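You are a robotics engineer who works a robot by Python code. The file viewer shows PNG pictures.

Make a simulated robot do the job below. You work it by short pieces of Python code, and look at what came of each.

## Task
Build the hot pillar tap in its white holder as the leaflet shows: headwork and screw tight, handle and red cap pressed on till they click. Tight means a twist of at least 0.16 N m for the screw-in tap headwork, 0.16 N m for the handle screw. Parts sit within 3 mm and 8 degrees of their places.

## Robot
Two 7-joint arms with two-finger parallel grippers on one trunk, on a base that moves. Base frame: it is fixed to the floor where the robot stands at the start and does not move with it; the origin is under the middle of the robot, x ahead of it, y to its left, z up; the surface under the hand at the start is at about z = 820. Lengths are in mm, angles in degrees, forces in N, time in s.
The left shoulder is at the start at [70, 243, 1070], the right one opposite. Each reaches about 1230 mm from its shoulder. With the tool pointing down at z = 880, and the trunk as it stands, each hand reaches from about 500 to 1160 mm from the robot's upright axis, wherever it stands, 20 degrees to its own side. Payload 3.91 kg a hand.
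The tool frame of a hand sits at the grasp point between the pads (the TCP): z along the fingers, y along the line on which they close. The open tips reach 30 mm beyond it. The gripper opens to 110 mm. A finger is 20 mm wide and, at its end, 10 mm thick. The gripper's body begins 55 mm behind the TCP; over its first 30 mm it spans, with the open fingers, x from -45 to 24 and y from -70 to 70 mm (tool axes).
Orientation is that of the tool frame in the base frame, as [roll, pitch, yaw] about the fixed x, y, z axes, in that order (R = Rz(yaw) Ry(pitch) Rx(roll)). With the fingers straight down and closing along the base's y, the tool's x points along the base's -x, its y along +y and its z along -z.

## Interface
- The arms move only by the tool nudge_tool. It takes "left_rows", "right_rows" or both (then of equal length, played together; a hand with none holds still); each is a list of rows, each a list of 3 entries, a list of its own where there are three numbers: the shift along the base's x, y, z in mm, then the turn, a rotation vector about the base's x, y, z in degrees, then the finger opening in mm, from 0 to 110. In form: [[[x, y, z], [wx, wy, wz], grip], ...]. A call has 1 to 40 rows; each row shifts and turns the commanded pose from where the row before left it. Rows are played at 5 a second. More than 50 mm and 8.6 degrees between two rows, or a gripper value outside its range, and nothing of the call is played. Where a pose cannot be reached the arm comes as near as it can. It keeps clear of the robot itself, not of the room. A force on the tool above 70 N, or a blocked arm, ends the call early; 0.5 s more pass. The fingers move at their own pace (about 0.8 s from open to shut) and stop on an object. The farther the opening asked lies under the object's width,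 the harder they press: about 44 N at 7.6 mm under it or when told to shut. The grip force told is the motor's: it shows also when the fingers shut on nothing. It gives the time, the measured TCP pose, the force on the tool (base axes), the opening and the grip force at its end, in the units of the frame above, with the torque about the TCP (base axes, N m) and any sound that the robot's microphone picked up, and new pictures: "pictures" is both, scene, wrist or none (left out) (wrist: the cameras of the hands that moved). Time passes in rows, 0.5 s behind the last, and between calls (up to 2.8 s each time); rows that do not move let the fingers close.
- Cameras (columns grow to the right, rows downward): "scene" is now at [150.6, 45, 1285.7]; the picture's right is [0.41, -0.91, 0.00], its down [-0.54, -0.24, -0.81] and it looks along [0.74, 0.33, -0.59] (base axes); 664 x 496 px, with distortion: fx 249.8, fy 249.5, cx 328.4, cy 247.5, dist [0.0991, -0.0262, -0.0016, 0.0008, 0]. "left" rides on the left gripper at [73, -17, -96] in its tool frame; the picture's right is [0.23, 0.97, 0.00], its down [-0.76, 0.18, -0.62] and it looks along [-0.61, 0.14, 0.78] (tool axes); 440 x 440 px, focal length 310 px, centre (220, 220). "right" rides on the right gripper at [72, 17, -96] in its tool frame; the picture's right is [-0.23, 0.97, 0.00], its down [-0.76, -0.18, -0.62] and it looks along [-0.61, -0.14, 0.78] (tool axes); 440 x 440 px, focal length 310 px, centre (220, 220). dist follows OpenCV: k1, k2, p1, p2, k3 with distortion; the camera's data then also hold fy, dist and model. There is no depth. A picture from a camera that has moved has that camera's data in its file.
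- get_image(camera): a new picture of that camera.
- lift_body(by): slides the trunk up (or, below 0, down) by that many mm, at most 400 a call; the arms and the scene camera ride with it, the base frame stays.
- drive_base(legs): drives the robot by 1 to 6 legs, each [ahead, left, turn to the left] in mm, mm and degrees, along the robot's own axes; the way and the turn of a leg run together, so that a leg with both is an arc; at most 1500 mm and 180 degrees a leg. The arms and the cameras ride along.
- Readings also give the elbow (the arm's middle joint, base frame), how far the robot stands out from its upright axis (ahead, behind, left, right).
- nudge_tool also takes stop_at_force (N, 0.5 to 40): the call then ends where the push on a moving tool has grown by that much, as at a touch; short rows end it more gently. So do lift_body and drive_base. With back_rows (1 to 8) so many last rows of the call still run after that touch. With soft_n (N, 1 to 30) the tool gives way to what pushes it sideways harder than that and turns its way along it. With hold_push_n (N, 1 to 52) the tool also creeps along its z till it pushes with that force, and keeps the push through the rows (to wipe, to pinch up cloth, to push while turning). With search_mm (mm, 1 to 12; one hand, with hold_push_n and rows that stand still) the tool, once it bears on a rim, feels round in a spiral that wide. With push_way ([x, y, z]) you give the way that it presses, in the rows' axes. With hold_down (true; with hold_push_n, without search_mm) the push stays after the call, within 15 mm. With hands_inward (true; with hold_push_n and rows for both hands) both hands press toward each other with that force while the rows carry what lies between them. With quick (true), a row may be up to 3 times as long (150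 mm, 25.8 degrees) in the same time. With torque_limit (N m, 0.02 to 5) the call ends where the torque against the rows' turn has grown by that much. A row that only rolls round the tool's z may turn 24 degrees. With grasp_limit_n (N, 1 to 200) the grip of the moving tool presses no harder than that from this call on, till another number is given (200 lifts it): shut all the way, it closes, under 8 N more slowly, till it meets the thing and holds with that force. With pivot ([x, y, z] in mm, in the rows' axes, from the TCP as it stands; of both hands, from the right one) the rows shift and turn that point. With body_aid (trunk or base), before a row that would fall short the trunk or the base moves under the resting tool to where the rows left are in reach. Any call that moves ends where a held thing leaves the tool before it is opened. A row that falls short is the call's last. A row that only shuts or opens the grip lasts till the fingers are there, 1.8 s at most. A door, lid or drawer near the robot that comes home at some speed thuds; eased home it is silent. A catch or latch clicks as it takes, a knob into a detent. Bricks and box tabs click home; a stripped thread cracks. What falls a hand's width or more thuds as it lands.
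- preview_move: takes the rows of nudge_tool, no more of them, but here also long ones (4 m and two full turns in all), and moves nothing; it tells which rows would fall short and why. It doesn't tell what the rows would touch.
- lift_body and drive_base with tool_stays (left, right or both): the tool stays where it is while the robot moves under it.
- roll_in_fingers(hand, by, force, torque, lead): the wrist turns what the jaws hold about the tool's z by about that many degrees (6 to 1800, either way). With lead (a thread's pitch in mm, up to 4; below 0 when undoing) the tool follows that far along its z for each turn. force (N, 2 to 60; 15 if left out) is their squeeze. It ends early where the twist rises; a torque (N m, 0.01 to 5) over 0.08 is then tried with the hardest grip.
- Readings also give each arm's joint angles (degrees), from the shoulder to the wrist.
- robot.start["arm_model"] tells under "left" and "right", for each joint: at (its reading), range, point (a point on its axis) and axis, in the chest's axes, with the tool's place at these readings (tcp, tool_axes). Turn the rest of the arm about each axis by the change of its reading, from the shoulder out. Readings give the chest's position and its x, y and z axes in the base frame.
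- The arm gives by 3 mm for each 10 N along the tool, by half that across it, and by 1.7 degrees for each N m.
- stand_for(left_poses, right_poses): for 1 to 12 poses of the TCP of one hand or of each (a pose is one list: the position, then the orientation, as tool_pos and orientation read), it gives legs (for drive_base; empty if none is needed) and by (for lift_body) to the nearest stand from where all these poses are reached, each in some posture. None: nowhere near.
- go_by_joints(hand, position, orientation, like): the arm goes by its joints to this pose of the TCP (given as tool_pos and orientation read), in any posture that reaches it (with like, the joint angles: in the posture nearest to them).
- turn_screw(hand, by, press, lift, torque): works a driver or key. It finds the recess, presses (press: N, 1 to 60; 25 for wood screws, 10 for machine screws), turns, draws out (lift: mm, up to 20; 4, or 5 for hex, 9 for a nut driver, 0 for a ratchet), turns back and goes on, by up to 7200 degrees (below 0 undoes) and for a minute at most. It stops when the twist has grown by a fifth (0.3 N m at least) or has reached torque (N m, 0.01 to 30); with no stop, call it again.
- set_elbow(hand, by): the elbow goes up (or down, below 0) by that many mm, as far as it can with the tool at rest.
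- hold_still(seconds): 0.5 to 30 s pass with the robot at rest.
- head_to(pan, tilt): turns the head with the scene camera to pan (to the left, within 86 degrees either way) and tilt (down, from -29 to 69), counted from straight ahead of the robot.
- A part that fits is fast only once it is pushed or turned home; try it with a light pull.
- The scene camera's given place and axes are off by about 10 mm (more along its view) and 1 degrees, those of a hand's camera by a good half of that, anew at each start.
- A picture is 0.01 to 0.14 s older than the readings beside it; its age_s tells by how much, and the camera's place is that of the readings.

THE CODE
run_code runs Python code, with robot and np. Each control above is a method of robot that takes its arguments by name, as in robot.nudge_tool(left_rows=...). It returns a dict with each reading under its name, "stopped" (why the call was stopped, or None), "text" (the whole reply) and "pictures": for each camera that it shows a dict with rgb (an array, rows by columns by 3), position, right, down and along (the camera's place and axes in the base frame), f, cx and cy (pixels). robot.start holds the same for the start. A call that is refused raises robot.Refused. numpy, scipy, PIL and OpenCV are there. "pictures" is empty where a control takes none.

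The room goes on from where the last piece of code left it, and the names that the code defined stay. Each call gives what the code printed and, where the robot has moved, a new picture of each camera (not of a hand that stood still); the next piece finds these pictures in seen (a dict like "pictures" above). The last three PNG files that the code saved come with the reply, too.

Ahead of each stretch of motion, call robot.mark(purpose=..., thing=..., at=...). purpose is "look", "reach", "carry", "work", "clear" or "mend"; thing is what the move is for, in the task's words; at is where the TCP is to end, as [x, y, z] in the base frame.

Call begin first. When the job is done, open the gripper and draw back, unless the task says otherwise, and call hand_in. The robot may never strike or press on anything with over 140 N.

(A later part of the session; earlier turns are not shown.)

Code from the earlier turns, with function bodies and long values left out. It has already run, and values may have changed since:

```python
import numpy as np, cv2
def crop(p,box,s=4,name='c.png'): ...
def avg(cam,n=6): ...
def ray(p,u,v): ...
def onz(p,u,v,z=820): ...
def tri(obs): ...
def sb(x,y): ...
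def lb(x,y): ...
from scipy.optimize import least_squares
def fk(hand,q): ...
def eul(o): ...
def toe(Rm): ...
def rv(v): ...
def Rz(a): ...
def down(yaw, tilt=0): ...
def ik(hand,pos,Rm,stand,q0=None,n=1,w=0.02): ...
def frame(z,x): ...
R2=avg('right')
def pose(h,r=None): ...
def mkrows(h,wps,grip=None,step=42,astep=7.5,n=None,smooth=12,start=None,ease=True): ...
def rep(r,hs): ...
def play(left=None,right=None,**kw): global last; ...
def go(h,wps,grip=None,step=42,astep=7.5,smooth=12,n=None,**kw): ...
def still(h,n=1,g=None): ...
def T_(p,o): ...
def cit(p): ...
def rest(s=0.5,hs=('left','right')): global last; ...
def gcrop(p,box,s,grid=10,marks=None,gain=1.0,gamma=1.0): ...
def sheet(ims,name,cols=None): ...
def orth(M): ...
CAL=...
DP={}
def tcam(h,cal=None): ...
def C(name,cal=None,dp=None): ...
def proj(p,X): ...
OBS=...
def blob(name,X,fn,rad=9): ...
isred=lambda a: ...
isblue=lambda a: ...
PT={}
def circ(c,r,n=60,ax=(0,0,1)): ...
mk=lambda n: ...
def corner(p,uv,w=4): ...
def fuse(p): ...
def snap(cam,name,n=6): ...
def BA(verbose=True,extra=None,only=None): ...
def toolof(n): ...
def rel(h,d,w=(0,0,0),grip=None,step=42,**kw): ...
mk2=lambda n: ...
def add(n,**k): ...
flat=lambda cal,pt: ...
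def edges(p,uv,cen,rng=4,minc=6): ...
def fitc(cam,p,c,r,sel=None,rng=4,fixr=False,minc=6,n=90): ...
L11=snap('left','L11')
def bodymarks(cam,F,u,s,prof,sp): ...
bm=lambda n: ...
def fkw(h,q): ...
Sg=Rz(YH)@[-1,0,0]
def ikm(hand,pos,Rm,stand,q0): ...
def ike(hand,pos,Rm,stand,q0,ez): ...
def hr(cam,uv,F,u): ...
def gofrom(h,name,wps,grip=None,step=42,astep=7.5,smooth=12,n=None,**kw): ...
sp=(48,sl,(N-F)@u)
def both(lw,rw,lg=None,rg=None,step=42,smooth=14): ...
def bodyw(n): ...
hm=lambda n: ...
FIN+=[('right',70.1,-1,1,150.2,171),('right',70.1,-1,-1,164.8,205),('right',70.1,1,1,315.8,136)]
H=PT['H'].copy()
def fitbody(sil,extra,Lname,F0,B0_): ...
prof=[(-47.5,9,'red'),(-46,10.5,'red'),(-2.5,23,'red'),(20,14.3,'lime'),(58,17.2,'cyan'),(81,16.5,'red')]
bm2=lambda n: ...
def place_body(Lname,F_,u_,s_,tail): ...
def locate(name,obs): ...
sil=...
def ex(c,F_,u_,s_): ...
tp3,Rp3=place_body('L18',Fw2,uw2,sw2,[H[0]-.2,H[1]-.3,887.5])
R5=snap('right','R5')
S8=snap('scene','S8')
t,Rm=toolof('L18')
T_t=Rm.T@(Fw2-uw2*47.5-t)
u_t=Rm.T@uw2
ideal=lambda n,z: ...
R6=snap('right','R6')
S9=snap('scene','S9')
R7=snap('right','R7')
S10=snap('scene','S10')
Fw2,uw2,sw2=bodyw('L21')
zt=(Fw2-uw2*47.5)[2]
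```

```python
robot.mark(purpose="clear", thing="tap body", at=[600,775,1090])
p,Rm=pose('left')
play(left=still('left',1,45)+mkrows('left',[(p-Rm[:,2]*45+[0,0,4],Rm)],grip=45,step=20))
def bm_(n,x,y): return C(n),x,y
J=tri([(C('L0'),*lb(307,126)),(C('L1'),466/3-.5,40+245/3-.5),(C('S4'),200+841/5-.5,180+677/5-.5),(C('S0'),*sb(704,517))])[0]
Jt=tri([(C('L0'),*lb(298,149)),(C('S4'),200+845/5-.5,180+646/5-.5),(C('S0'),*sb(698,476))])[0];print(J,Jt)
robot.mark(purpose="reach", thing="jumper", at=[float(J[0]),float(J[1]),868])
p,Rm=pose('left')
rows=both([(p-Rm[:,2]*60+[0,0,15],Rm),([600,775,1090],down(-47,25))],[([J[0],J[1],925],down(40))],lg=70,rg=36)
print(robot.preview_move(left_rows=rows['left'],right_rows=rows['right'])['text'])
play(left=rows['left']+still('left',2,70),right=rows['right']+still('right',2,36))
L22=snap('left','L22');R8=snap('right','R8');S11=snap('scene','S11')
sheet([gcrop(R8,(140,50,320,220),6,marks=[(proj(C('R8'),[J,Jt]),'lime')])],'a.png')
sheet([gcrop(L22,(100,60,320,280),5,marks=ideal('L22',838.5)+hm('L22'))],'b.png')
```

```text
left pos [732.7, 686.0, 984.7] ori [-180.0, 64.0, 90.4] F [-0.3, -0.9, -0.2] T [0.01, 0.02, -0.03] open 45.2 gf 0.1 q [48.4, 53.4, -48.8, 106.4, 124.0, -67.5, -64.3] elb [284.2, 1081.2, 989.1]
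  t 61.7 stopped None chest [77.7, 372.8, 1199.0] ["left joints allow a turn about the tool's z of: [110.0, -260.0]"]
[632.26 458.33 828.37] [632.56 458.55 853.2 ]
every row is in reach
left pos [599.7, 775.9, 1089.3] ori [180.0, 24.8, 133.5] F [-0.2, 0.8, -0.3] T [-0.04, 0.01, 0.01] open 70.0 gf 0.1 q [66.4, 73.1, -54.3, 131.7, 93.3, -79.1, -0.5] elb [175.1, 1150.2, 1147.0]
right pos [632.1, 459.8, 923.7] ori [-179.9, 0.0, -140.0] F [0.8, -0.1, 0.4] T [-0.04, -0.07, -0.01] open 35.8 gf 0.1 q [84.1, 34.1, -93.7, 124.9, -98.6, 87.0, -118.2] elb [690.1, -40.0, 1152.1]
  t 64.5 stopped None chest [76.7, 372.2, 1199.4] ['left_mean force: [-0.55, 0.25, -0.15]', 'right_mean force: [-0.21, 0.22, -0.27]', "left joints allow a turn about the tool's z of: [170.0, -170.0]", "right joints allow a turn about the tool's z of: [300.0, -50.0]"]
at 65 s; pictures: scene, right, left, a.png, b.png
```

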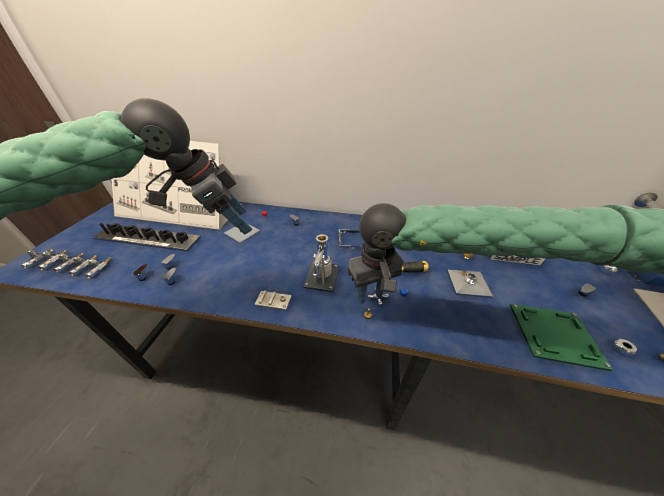

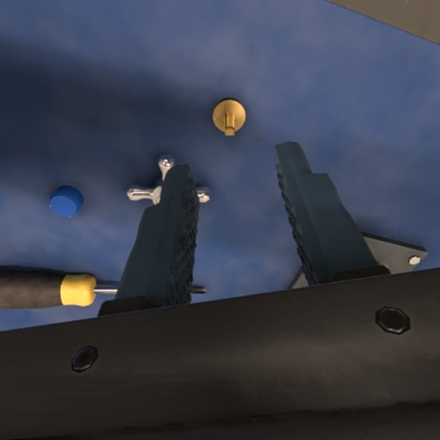

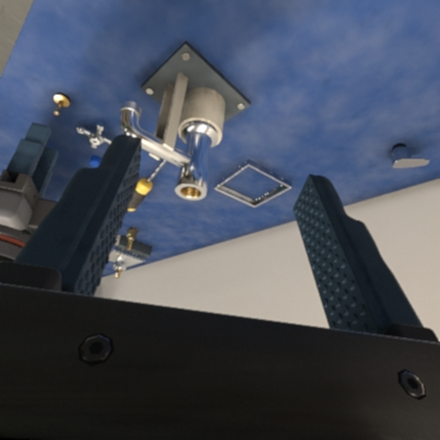

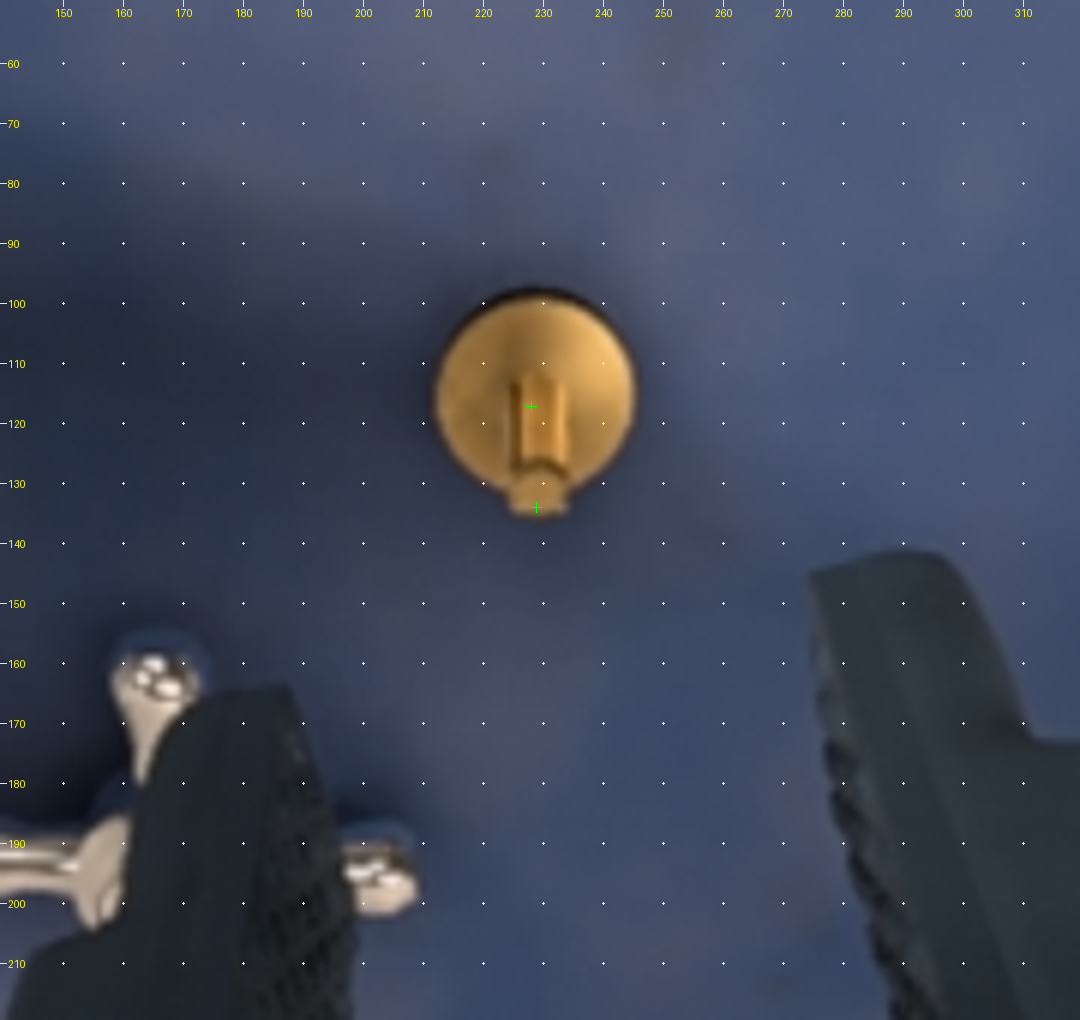

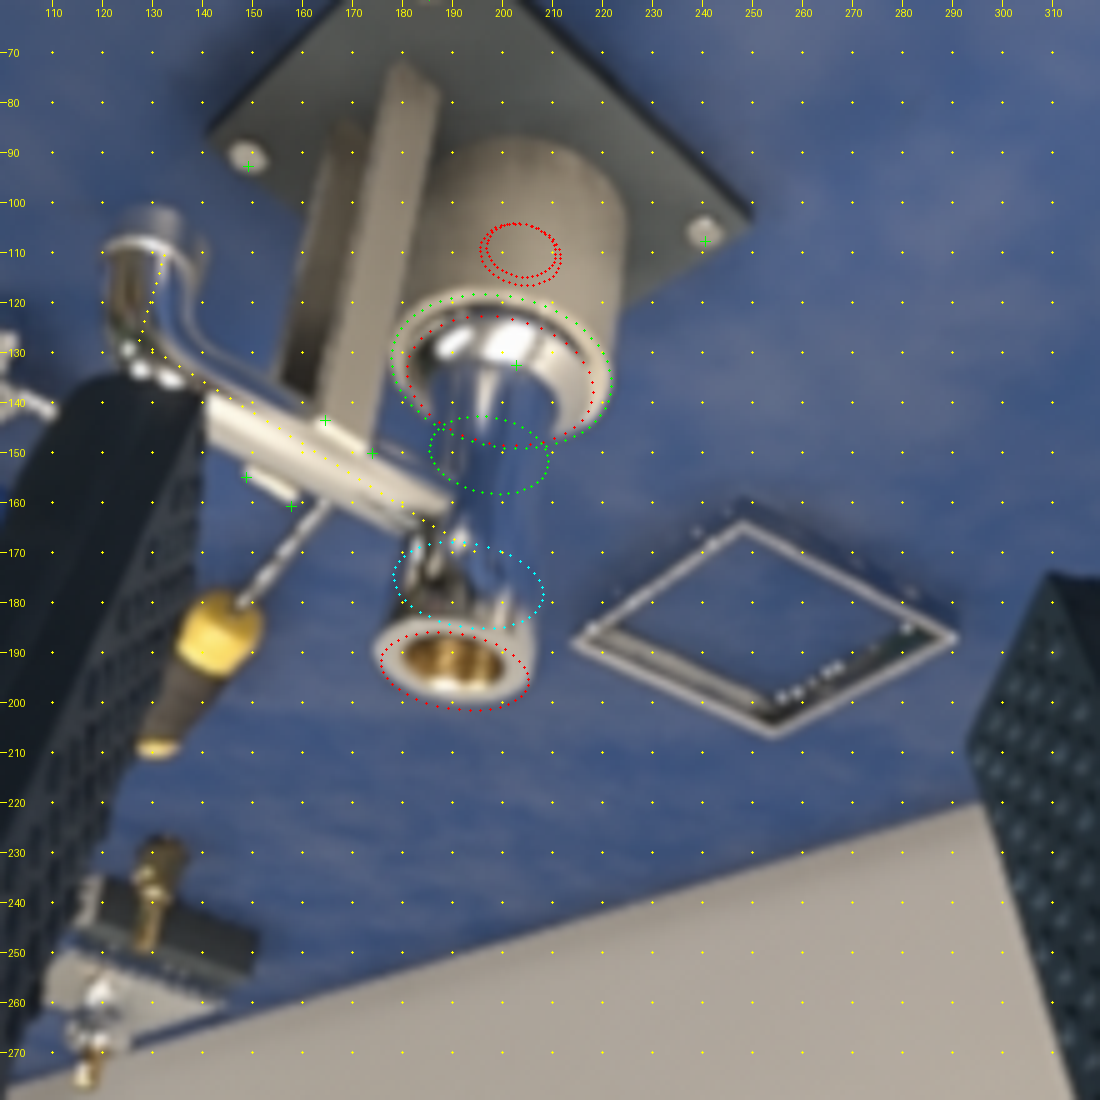

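```python
sheet([gcrop(L22,(40,80,120,160),8,marks=[(proj(C('L22'),[J,Jt]),'lime')]),gcrop(L22,(165,35,205,75),8),gcrop(R8,(395,240,435,280),8),gcrop(R2,(225,75,315,165),6),gcrop(L11,(40,190,170,285),5),gcrop(R8,(40,175,95,230),7)],'a.png',3)
```

```text
at 65 s; pictures: a.png
```

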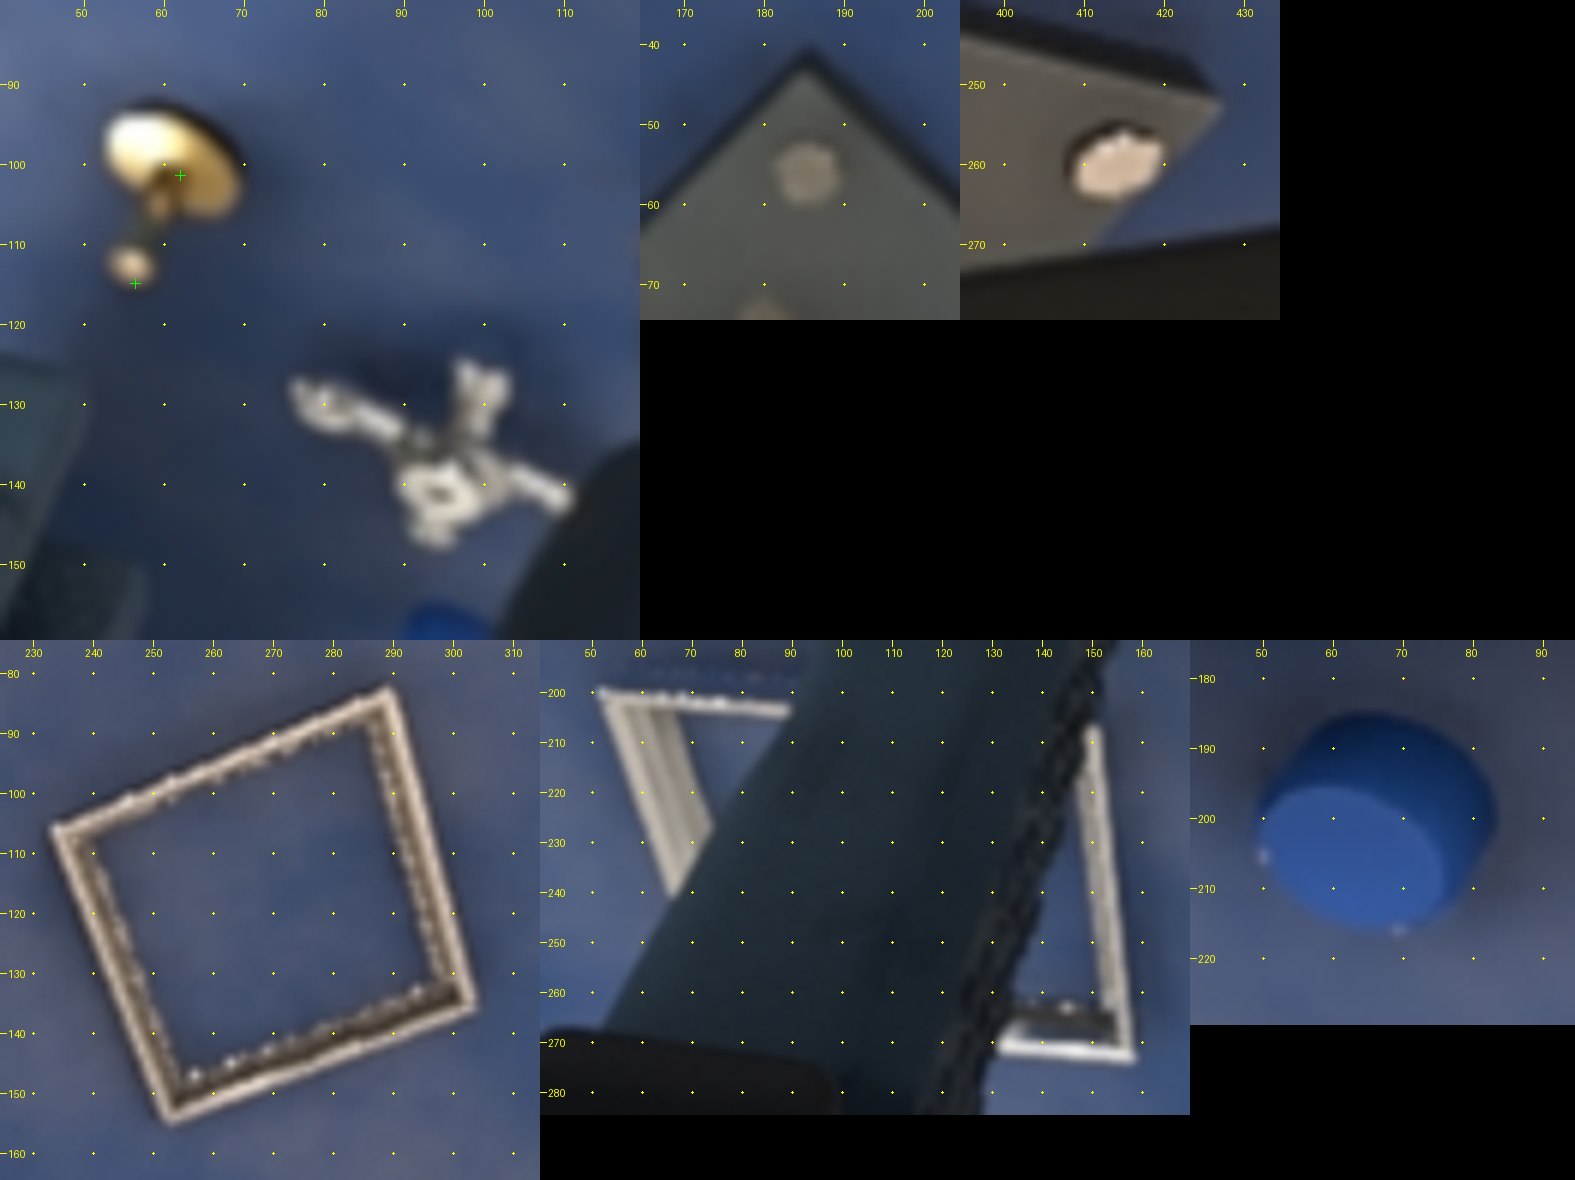

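```python
add('L22',b1=(149,90.9),b3=(240.3,106.1),b2=(185.3,56.2),f1=(248.3,163.2),f2=(291.6,187),f3=(254.5,207.2),f4=(213.2,188),J=(61.2,100.2),Jt=(55.9,112.7),Hd=(94.5,141.3))
add('R2',f1=(289.6,81.8),f2=(304.3,135.9),f3=(252.3,155.5),f4=(232.6,105.4))
add('L11',f4=(50.3,198.8),f2=(159,274.3))
add('R3',f1=(176.8,239.3),f2=(165.5,278.3),Hd=(89.5,56.5))
add('R8',J=(228.7,116.2),Jt=(229.2,131.9),b1=(414.2,260.3))
add('L0',J=lb(307,126),Hd=lb(270,241));add('S4',J=(367.7,314.9),Jt=(368.5,308.7))
FIN+=[('right',35.8,-1,1,187.7,163.3),('right',35.8,1,1,274.2,144.5)]
BA(extra=flat,only=['L22','R2','R3','R8','L11'])
c=C('R8');print(fitc(c,R8,PT['J'],10,sel=lambda u,v:v<128)[:3],np.linalg.norm(onz(c,224.2,131,PT['Jt'][2])-onz(c,234.3,131,PT['Jt'][2])))
H=PT['H'].copy()
for z in (H[2]+85,H[2]+87): print(onz(C('L22'),190.2,192,z),fitc(C('L22'),L22,[H[0],H[1],z],11.3,rng=3)[:3])
```

```text
R2 rms 0.18 [-0.12  0.52  0.31  0.09  0.01  0.07] {}
L11 rms 0.3 [-0.3  -0.55  0.13  0.06 -0.01 -0.06] {}
R3 rms 0.2 [-0.47  0.77 -0.31  0.01 -0.04  0.04] {}
L22 rms 0.24 [ 0.5  -0.31 -0.01 -0.01 -0.07  0.  ] {}
R8 rms 22.01 [  9.98   0.01 -27.2   -0.09  -0.    -0.17] {'b1': array([-53.9,  -0.2])}
fin [[0.2, 0.1], [0.7, -0.0], [0.2, -0.6], [-1.0, 1.2], [-0.2, 0.1], [0.3, -0.1], [0.3, -1.2], [0.2, -0.4], [-0.2, 0.6], [0.4, -0.7], [0.4, -0.2], [0.5, 0.3], [-0.8, -0.1], [0.1, -1.0], [0.0, 0.1], [-0.3, 0.2], [-0.3, 0.3], [-0.5, 0.6], [0.1, 0.1], [-0.7, 0.1], [0.0, 0.4]]
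left [-3.95 -1.12  8.67 -0.3  -0.57  0.05] +- [0.42 0.25 1.89 0.09 0.1  0.08]
right [-3.45 -7.13  3.32 -0.03  0.65 -0.04] +- [0.5  0.36 1.93 0.12 0.14 0.11]
scene [ 2.64  2.5  11.38 -0.04 -0.08 -0.29] +- [2.36 2.66 2.09 0.18 0.16 0.13]
odo [-0.69 -0.07 -0.04] +- [0.94 0.87 0.1 ]
fin [ 9.57 29.46  1.11] +- [0.13 1.98 0.17]
f [0.39 2.01] +- [0.69 1.19]
A [569.66 669.74 825.16] +- [0.41 0.36 1.88]
B [553.62 759.4  825.12] +- [0.44 0.45 1.89]
C [602.09 768.27 825.07] +- [0.51 0.46 1.9 ]
D [617.88 678.09 825.25] +- [0.47 0.35 1.88]
H [733.83 628.24 878.49] +- [0.59 0.38 2.02]
Hd [699.11 445.67 841.47] +- [0.79 0.53 2.17]
J [634.11 454.01 822.03] +- [0.81 0.63 2.16]
Jt [633.7  453.39 845.25] +- [0.75 0.62 2.08]
N [750.06 763.93 830.4 ] +- [0.94 0.73 2.2 ]
Sc [594.75 692.57 837.93] +- [0.46 0.35 1.91]
T [646.33 809.31 847.52] +- [1.06 0.92 2.23]
W [582.41 734.72 837.8 ] +- [0.57 0.42 2.01]
b1 [679.75 582.19 831.99] +- [0.51 0.45 1.84]
b2 [667.17 652.83 831.88] +- [0.41 0.34 1.84]
b3 [757.91 669.16 831.95] +- [0.58 0.47 1.85]
b4 [770.54 598.15 831.96] +- [0.58 0.43 1.86]
blue [742.78 380.37 824.21] +- [1.27 0.68 2.2 ]
f1 [865.31 618.23 831.55] +- [0.92 0.65 2.1 ]
f2 [958.75 653.64 833.81] +- [1.18 0.7  2.19]
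f3 [994.15 559.33 833.96] +- [1.46 0.93 2.6 ]
f4 [899.35 523.37 832.86] +- [1.12 0.73 2.3 ]
pL [685.93 632.28 936.63] +- [0.45 0.48 2.02]
pR [690.06 607.87 936.05] +- [0.47 0.34 2.02]
qL1 [679.79 633.39 935.34] +- [0.42 0.42 1.93]
qL2 [691.73 635.49 935.88] +- [0.44 0.39 1.91]
qR1 [684.81 604.95 935.67] +- [0.43 0.3  1.89]
qR2 [696.6  607.08 936.08] +- [0.46 0.3  1.89]
red [957.36 976.98 829.52] +- [1.98 1.36 2.71]
(array([634.21, 453.83, 822.03]), 8.77, 0.01) 4.805086105313869
[733.47 628.25 963.49] (array([733.3 , 628.61, 963.49]), 11.34, 0.28)
[731.06 630.58 965.49] (array([734.09, 631.53, 965.49]), 14.19, 0.47)
at 65 s; pictures: none, as the robot has not moved
```

```python
OBS['R8']['b2']=OBS['R8'].pop('b1');DP['R8']=np.zeros(6);PT['J']=J.copy();PT['Jt']=Jt.copy()
BA(extra=flat,verbose=False);BA(extra=flat,only=['L22','R2','R3','R8','L11'])
c=C('R8');print(fitc(c,R8,PT['J'],10,sel=lambda u,v:v<128)[:3],np.linalg.norm(onz(c,224.2,131,PT['Jt'][2])-onz(c,234.3,131,PT['Jt'][2])))
H=PT['H'].copy()
for z in (H[2]+85,H[2]+86): print(onz(C('L22'),190.2,192,z),fitc(C('L22'),L22,[H[0],H[1],z],11.3,rng=2)[:3])
```

```text
R2 rms 0.15 [-0.24  0.15  0.12  0.03  0.04  0.05] {}
L11 rms 0.26 [-0.12 -0.51  0.26  0.06 -0.03 -0.04] {}
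R3 rms 0.17 [ 0.03  0.54 -1.09 -0.02 -0.03 -0.  ] {}
L22 rms 0.17 [ 0.38 -0.06  0.43 -0.02 -0.08 -0.01] {}
R8 rms 0.06 [ 0.36 -0.03  0.16  0.01 -0.01 -0.03] {}
fin [[0.0, 0.0], [0.6, 0.0], [0.2, -0.5], [-1.0, 1.3], [-0.3, 0.1], [0.4, -0.1], [0.3, -1.0], [0.3, -0.6], [-0.1, 0.4], [0.2, -0.5], [0.0, -0.1], [0.4, 0.3], [-0.7, -0.1], [0.1, -0.9], [0.0, 0.1], [-0.2, 0.2], [-0.2, 0.1], [-0.5, 0.5], [0.1, 0.2], [-0.6, 0.0], [0.1, 0.5]]
left [-4.02 -1.24  7.49 -0.35 -0.56  0.01] +- [0.42 0.24 1.82 0.09 0.1  0.08]
right [-3.02 -7.51  2.26 -0.11  0.43 -0.17] +- [0.49 0.33 1.86 0.12 0.13 0.1 ]
scene [ 2.34  2.59 12.78  0.01 -0.11 -0.32] +- [2.29 2.6  1.99 0.17 0.16 0.12]
odo [-0.48 -0.32 -0.01] +- [0.93 0.86 0.1 ]
fin [ 9.58 28.15  1.12] +- [0.13 1.9  0.17]
f [0.35 1.31] +- [0.67 1.1 ]
A [569.73 669.84 825.99] +- [0.4  0.36 1.82]
B [553.63 759.58 825.96] +- [0.43 0.45 1.83]
C [602.14 768.5  825.9 ] +- [0.51 0.46 1.83]
D [617.96 678.24 826.09] +- [0.47 0.35 1.82]
H [734.31 628.46 879.09] +- [0.58 0.38 1.97]
Hd [699.4  445.55 842.39] +- [0.75 0.52 2.1 ]
J [631.93 458.39 827.07] +- [0.58 0.49 2.04]
Jt [632.4  458.42 850.35] +- [0.59 0.51 2.01]
N [750.21 764.31 831.39] +- [0.9  0.71 2.13]
Sc [594.79 692.7  838.82] +- [0.45 0.34 1.84]
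T [646.59 809.73 848.18] +- [1.06 0.92 2.18]
W [582.47 734.88 838.63] +- [0.56 0.41 1.95]
b1 [680.37 581.88 832.47] +- [0.48 0.43 1.78]
b2 [667.36 652.98 832.55] +- [0.39 0.33 1.78]
b3 [758.38 669.52 832.48] +- [0.57 0.47 1.79]
b4 [771.11 598.42 832.5 ] +- [0.56 0.42 1.8 ]
blue [743.05 380.85 825.22] +- [1.21 0.65 2.13]
f1 [865.92 618.6  832.59] +- [0.89 0.63 2.03]
f2 [959.44 654.19 834.99] +- [1.16 0.67 2.13]
f3 [995.16 559.73 835.02] +- [1.42 0.92 2.54]
f4 [900.17 523.56 833.69] +- [1.08 0.71 2.24]
pL [686.28 632.53 937.13] +- [0.43 0.47 1.96]
pR [690.43 607.92 936.67] +- [0.45 0.33 1.96]
qL1 [680.06 633.54 936.1 ] +- [0.4  0.42 1.88]
qL2 [692.05 635.64 936.69] +- [0.42 0.38 1.85]
qR1 [685.14 604.95 936.38] +- [0.41 0.3  1.84]
qR2 [696.99 607.1  936.82] +- [0.45 0.3  1.83]
red [957.09 977.48 830.65] +- [1.96 1.35 2.65]
(array([631.92, 458.4 , 827.07]), 10.01, 0.01) 5.607441464101871
[734.37 627.77 964.09] (array([734.16, 628.16, 964.09]), 11.41, 0.27)
[733.16 628.94 965.09] (array([733.01, 629.26, 965.09]), 11.34, 0.22)
at 65 s; pictures: none, as the robot has not moved
```

```python
TIP=float(CAL['fin'][1]);Jc=(PT['J']+PT['Jt'])/2
play(right=mkrows('right',[([Jc[0],Jc[1],842.2+TIP],down(40))],grip=22,step=20,start=toolof('R8'))+still('right',2,22))
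R9=snap('right','R9');c=C('R9')
f9=fitc(c,R9,PT['J'],10,sel=lambda u,v:v<172,rng=5);t,Rm=toolof('R9');print(f9[:3],t,Rm.T@(f9[0]-t))
sheet([gcrop(R9,(160,110,290,230),8,marks=[(proj(c,[PT['J'],PT['Jt']]),'lime'),(f9[3],'red')])],'a.png')
```

```text
right pos [633.3, 457.1, 869.4] ori [-179.9, -0.1, -140.0] F [0.4, -0.3, 0.8] T [0.01, -0.05, -0.01] open 21.9 gf 0.1 q [80.6, 34.2, -96.3, 123.6, -103.4, 84.7, -118.8] elb [688.0, -41.2, 1123.5]
  t 65.8 stopped None chest [76.7, 372.2, 1199.4] ['left_mean force: [-0.25, 0.11, 0.11]', 'right_mean force: [0.34, -0.27, 0.03]', "right joints allow a turn about the tool's z of: [300.0, -50.0]"]
Traceback (most recent call last):
  File "code52", line 5, in <module>
    f9=fitc(c,R9,PT['J'],10,sel=lambda u,v:v<172,rng=5);t,Rm=toolof('R9');print(f9[:3],t,Rm.T@(f9[0]-t))
  File "code22", line 20, in fitc
    s=least_squares(lambda x:np.linalg.norm(X-x[:2],axis=1)-(r if fixr else x[2]),[c[0],c[1],r],loss='cauchy',f_scale=0.2)
  File "code22", line 20, in <lambda>
    s=least_squares(lambda x:np.linalg.norm(X-x[:2],axis=1)-(r if fixr else x[2]),[c[0],c[1],r],loss='cauchy',f_scale=0.2)
                                            ~^~~~~~
ValueError: operands could not be broadcast together with shapes (0,) (2,)
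at 66 s; pictures: scene, right
```

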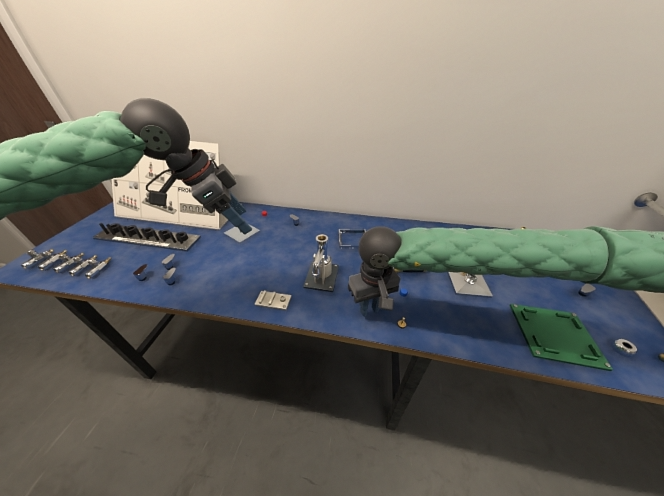

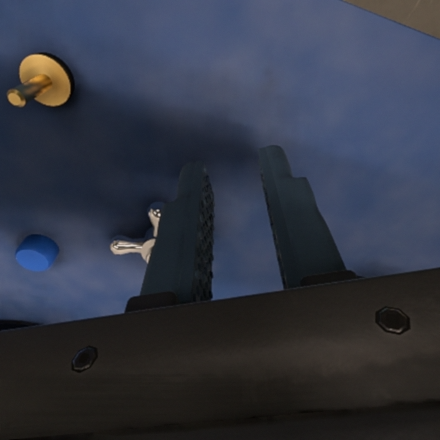

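```python
rest(1.0,['right'])
R9=snap('right','R9');L23=snap('left','L23');S12=snap('scene','S12');c=C('R9')
J2=onz(c,45,80,827.07);f9=fitc(c,R9,J2,10,sel=lambda u,v:not(u<36 and v>78),rng=4);print(J2,f9[:3],onz(c,15.5,99,850.35))
sheet([gcrop(R9,(0,35,100,125),7,marks=[(f9[3],'red')]),gcrop(L23,(0,60,140,170),6,marks=[(proj(C('L23'),[J2]),'lime')])],'a.png')
dif=np.abs(S12['rgb'].astype(float)-S11['rgb']).max(2);sheet([gcrop(dict(rgb=np.dstack([np.clip(dif*4,0,255)]*3)),(0,120,664,420),2,grid=0),gcrop(S12,(0,120,664,420),2,grid=0)],'b.png',1)
```

```text
right pos [633.5, 457.0, 869.7] ori [-179.9, 0.0, -140.0] F [0.1, -0.5, -0.1] T [0.03, 0.0, 0.03] open 21.9 gf 0.1 q [80.6, 34.2, -96.3, 123.6, -103.4, 84.7, -118.8] elb [688.0, -41.2, 1123.5]
  t 66.8 stopped None chest [76.7, 372.1, 1199.3] ['left_mean force: [-0.2, -0.07, -0.33]', 'right_mean force: [-0.04, 0.29, -0.2]']
[637.32 370.28 827.07] (array([637.32, 370.49, 827.07]), 10.03, 0.0) [638.   370.18 850.35]
at 67 s; pictures: scene, a.png, b.png
```

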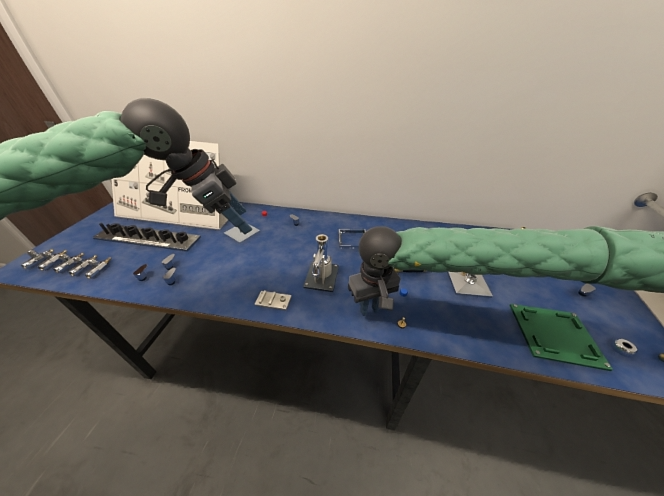

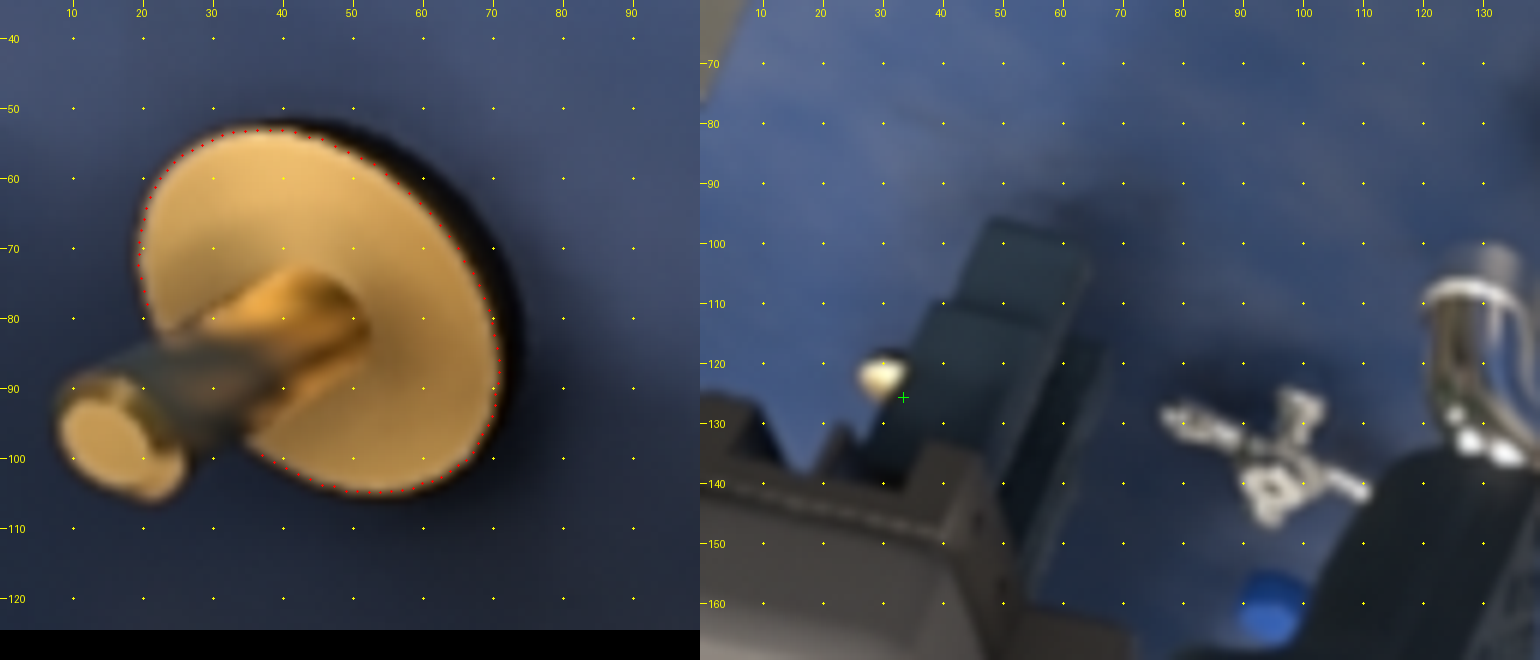

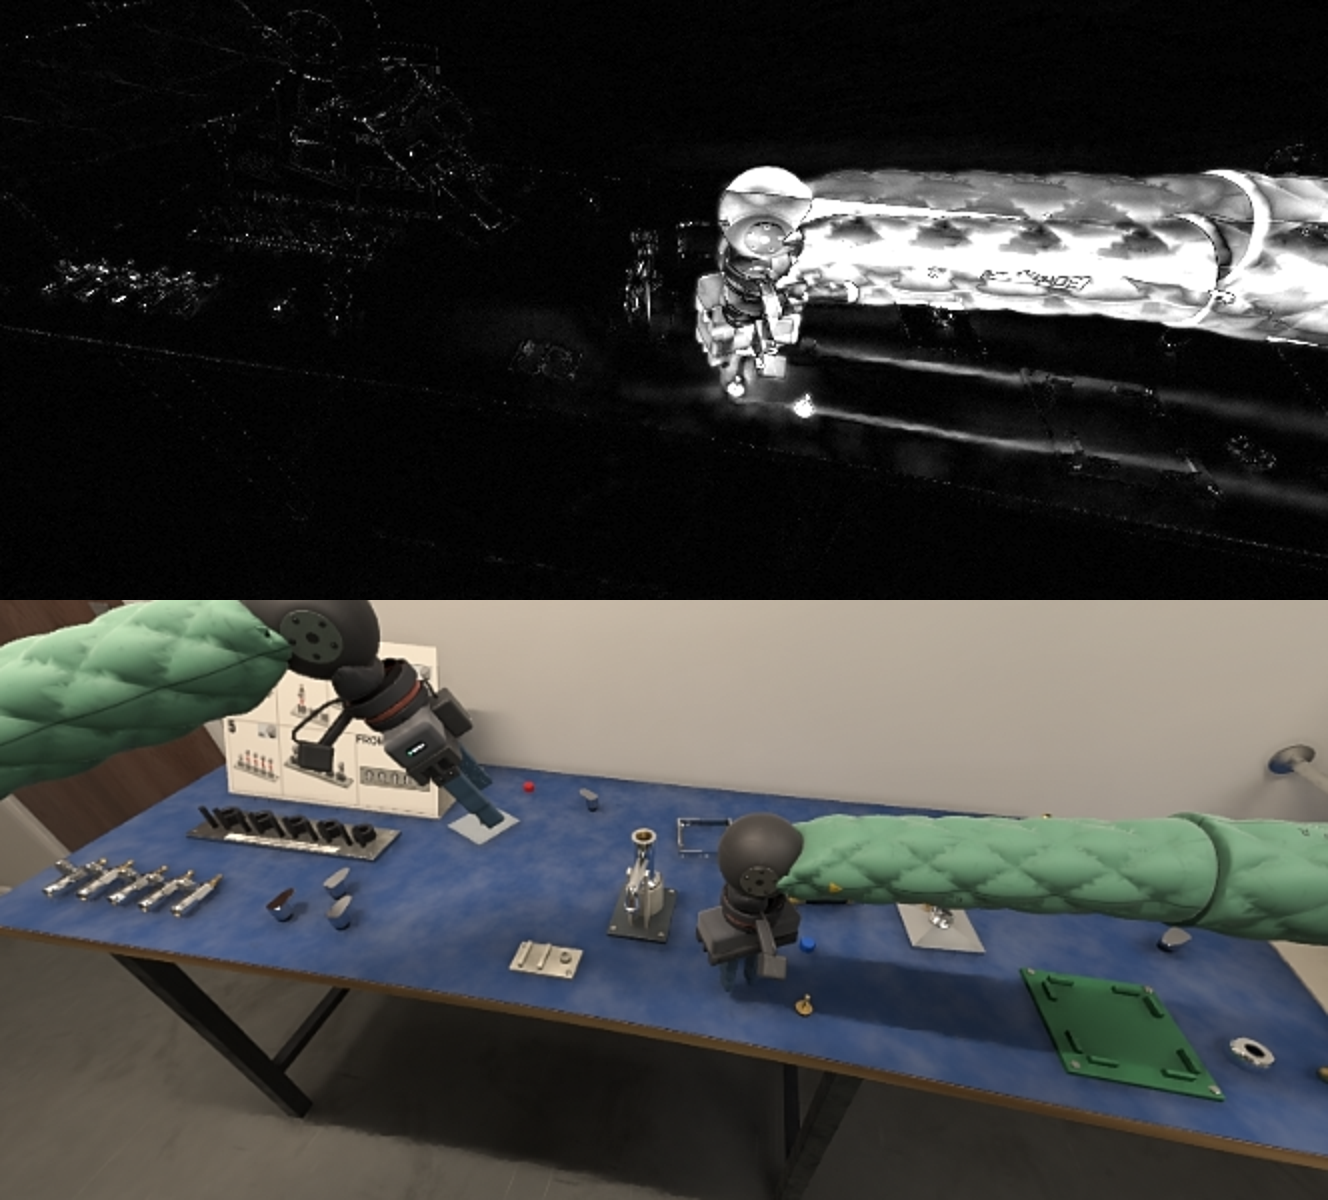

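```python
J2=f9[0].copy()
robot.mark(purpose="reach", thing="jumper", at=[637.5,370.4,870.4])
play(right=mkrows('right',[([634,445,900],down(40)),([J2[0],J2[1]+6,903],down(40)),([J2[0],J2[1],890],down(40))],grip=22,step=30,smooth=7,start=toolof('R9'))+still('right',2,22))
R10=snap('right','R10');c=C('R10')
f10=fitc(c,R10,J2,10,sel=lambda u,v:v<158,rng=6);t,Rm=toolof('R10');print(f10[:3],t,Rm.T@(f10[0]-t))
sheet([gcrop(R10,(160,100,290,220),7,marks=[(f10[3],'red')])],'a.png')
```

```text
right pos [637.4, 370.9, 893.3] ori [-179.9, 0.0, -140.0] F [0.5, -0.2, 0.1] T [0.0, -0.02, -0.02] open 21.9 gf 0.1 q [82.2, 44.6, -96.0, 129.4, -102.1, 84.7, -123.7] elb [643.7, -129.9, 1138.8]
  t 68.3 stopped None chest [76.8, 373.1, 1199.2] ['left_mean force: [0.52, 0.65, 0.01]', 'right_mean force: [0.21, -0.32, -0.32]', "right joints allow a turn about the tool's z of: [300.0, -50.0]"]
(array([638.01, 370.64, 827.07]), 10.09, 0.01) [637.1  370.39 893.03] [-0.83 -0.23 65.96]
at 68 s; pictures: scene, right, a.png
```

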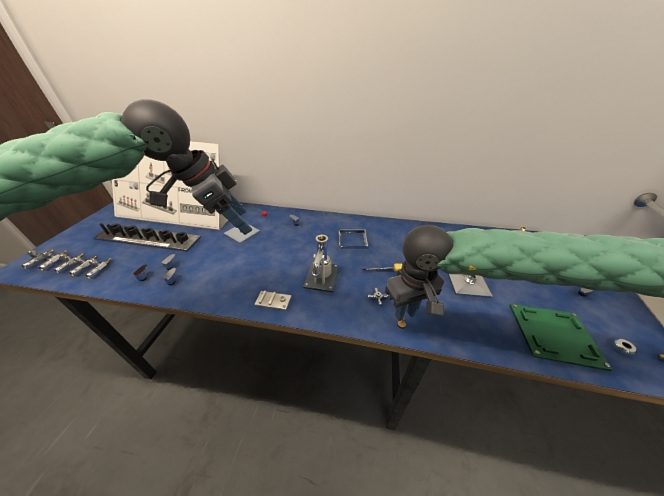

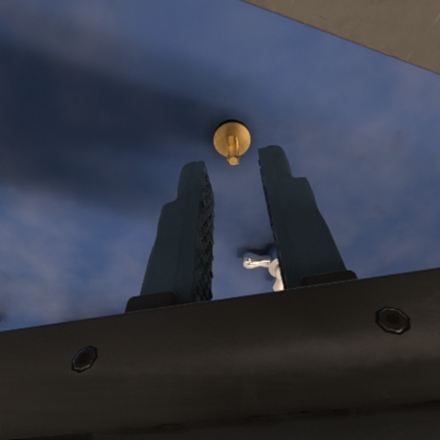

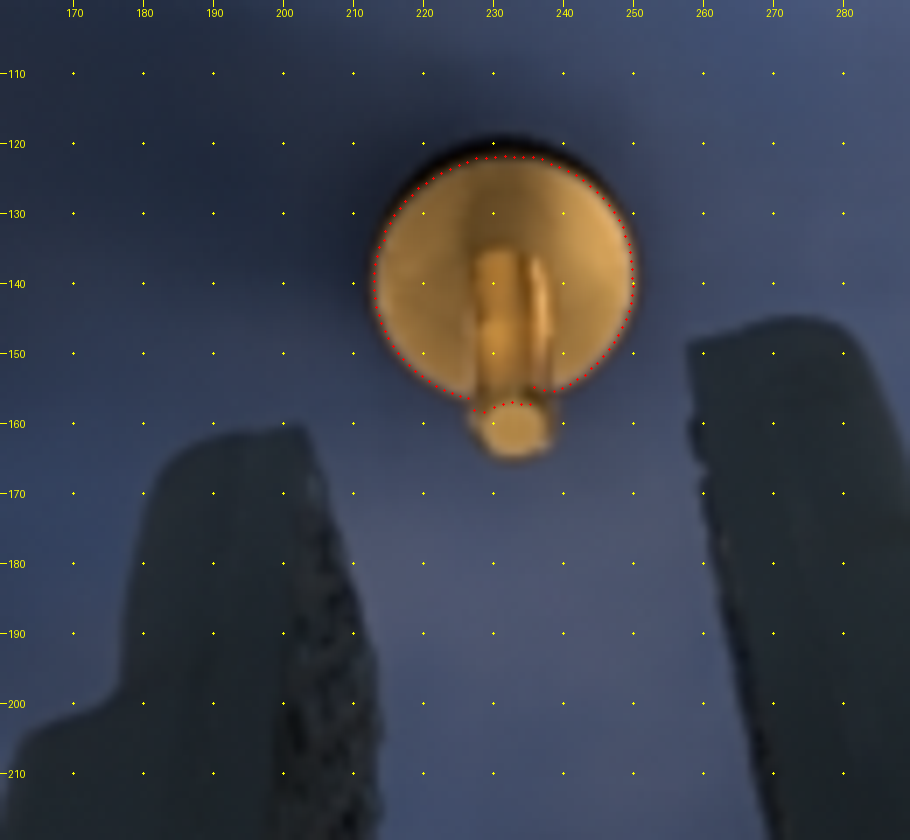

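```python
play(right=mkrows('right',[([f10[0][0],f10[0][1],870.8],down(40))],grip=16,step=12,start=toolof('R10'))+still('right',1,16))
R11=snap('right','R11');c=C('R11')
f11=fitc(c,R11,f10[0],10,sel=lambda u,v:v<165,rng=6);t,Rm=toolof('R11');jt=Rm.T@(f11[0]-t);print(f11[:3],t,jt)
if abs(jt[1])<1.5 and abs(jt[0])<3 and 41<jt[2]<46:
    play(right=still('right',3,0),grasp_limit_n=20)
R12=snap('right','R12')
sheet([gcrop(R11,(170,110,290,230),6,marks=[(f11[3],'red')]),gcrop(R12,(170,110,290,230),6,marks=[(f11[3],'red')])],'a.png')
```

```text
right pos [638.5, 372.1, 868.3] ori [179.6, -0.1, -140.0] F [0.3, -0.9, 0.3] T [0.01, 0.01, 0.02] open 16.0 gf 0.0 q [80.4, 44.4, -96.8, 128.4, -104.0, 83.4, -124.2] elb [646.1, -131.9, 1127.8]
  t 69.5 stopped None chest [76.6, 372.9, 1199.2] ["right joints allow a turn about the tool's z of: [310.0, -50.0]"]
(array([637.36, 370.04, 827.07]), 9.8, 0.11) [638.26 371.42 868.28] [ 1.5  -0.73 41.21]
right pos [638.1, 371.9, 868.6] ori [179.7, -0.3, -139.9] F [-0.1, 0.7, 0.2] T [0.01, 0.0, -0.01] open 4.7 gf 20.7 q [80.5, 44.4, -96.8, 128.4, -103.8, 83.6, -124.2] elb [643.7, -126.3, 1127.8]
  t 70.9 stopped None chest [76.6, 372.9, 1199.2] ['left_mean force: [0.06, 0.16, -0.07]', 'right_mean force: [0.02, -0.05, 0.37]', "right joints allow a turn about the tool's z of: [310.0, -50.0]"]
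at 71 s; pictures: scene, right, a.png
```

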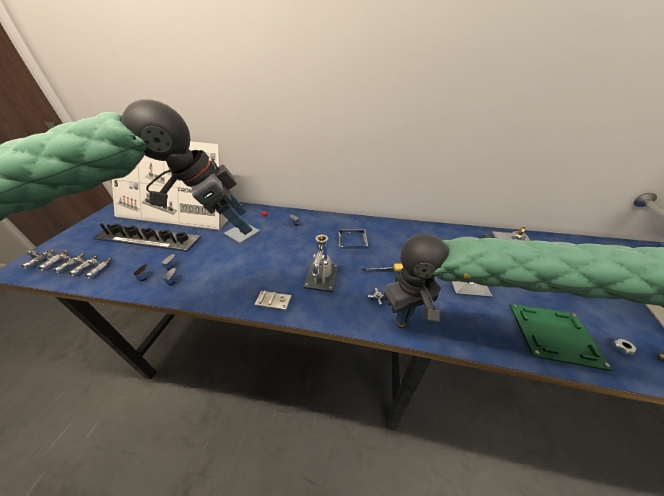

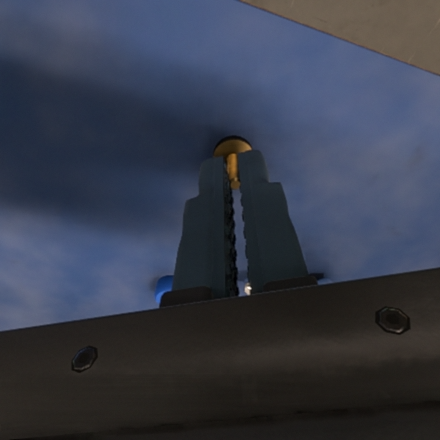

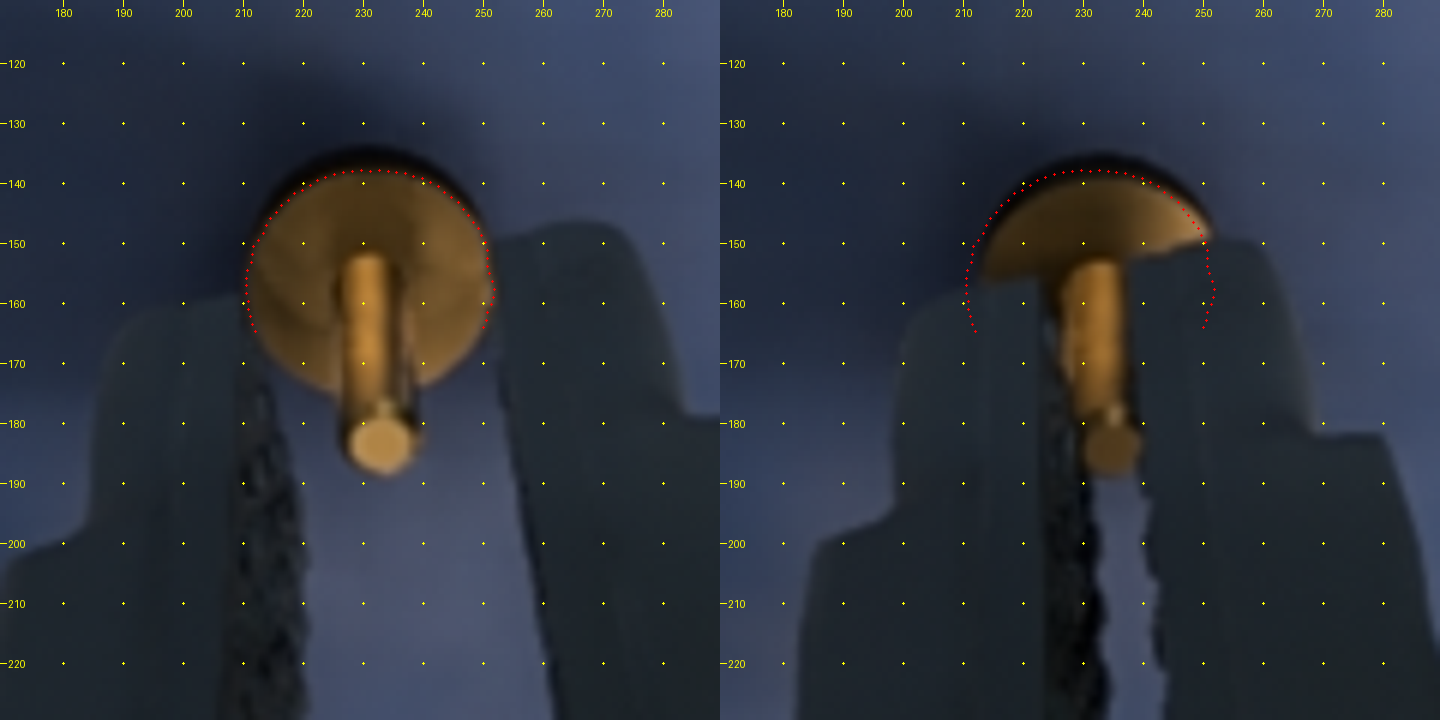

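```python
tcr=tcam('right');fj=fitc(tcr,R12,[0.9,0,41.5],10,sel=lambda u,v:v<149,fixr=True,rng=2.5);print(fj[:3]);J_t=fj[0]
ZT=H[2]+85.2;M=np.array([H[0],H[1],ZT])
Rj=down(40);tj=M+[0,0,12]-Rj@[J_t[0],J_t[1],48]
robot.mark(purpose="carry", thing="jumper into the tap body", at=[float(tj[0]),float(tj[1]),993])
p,_=pose('right')
play(right=mkrows('right',[(p+[0,0,45],Rj),([715,575,1045],Rj),(tj+[0,0,18],Rj),(tj,Rj)],smooth=12)+still('right',2))
R13=snap('right','R13');L24=snap('left','L24')
LOBS={k:v for k,v in OBS['L22'].items() if k[0] in 'bf'};print(locate('L24',LOBS))
c=C('R13');t,Rm=toolof('R13');Jw=t+Rm@J_t;print(Jw)
sheet([gcrop(R13,(170,70,300,200),6,marks=[(proj(c,circ(M,11.3)),'lime'),(proj(c,circ(M,17)),'lime'),(proj(c,circ(Jw,10)),'red')]),gcrop(L24,(155,165,225,240),10,marks=[(proj(C('L24'),circ(M,17)),'lime'),(proj(C('L24'),circ(Jw,10)),'red')])],'a.png')
```

```text
(array([ 0.43,  0.01, 41.5 ]), 10.0, 0.01)
right pos [732.5, 630.7, 1022.4] ori [-179.9, 0.2, -140.0] F [0.0, 0.1, -0.2] T [-0.01, -0.02, -0.01] open 4.7 gf 20.8 q [90.9, 16.5, -88.9, 100.2, -89.6, 90.9, -125.7] elb [720.2, 122.7, 1208.9]
  t 73.7 stopped None chest [77.6, 374.6, 1199.2] ['left_mean force: [0.03, -0.28, 0.55]', 'right_mean force: [-0.01, 0.0, -0.43]', "right joints allow a turn about the tool's z of: [300.0, -40.0]"]
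[ 0.16  0.24  0.18  0.01 -0.04 -0.01]
[732.45 630.29 980.6 ]
at 74 s; pictures: scene, right, a.png
```

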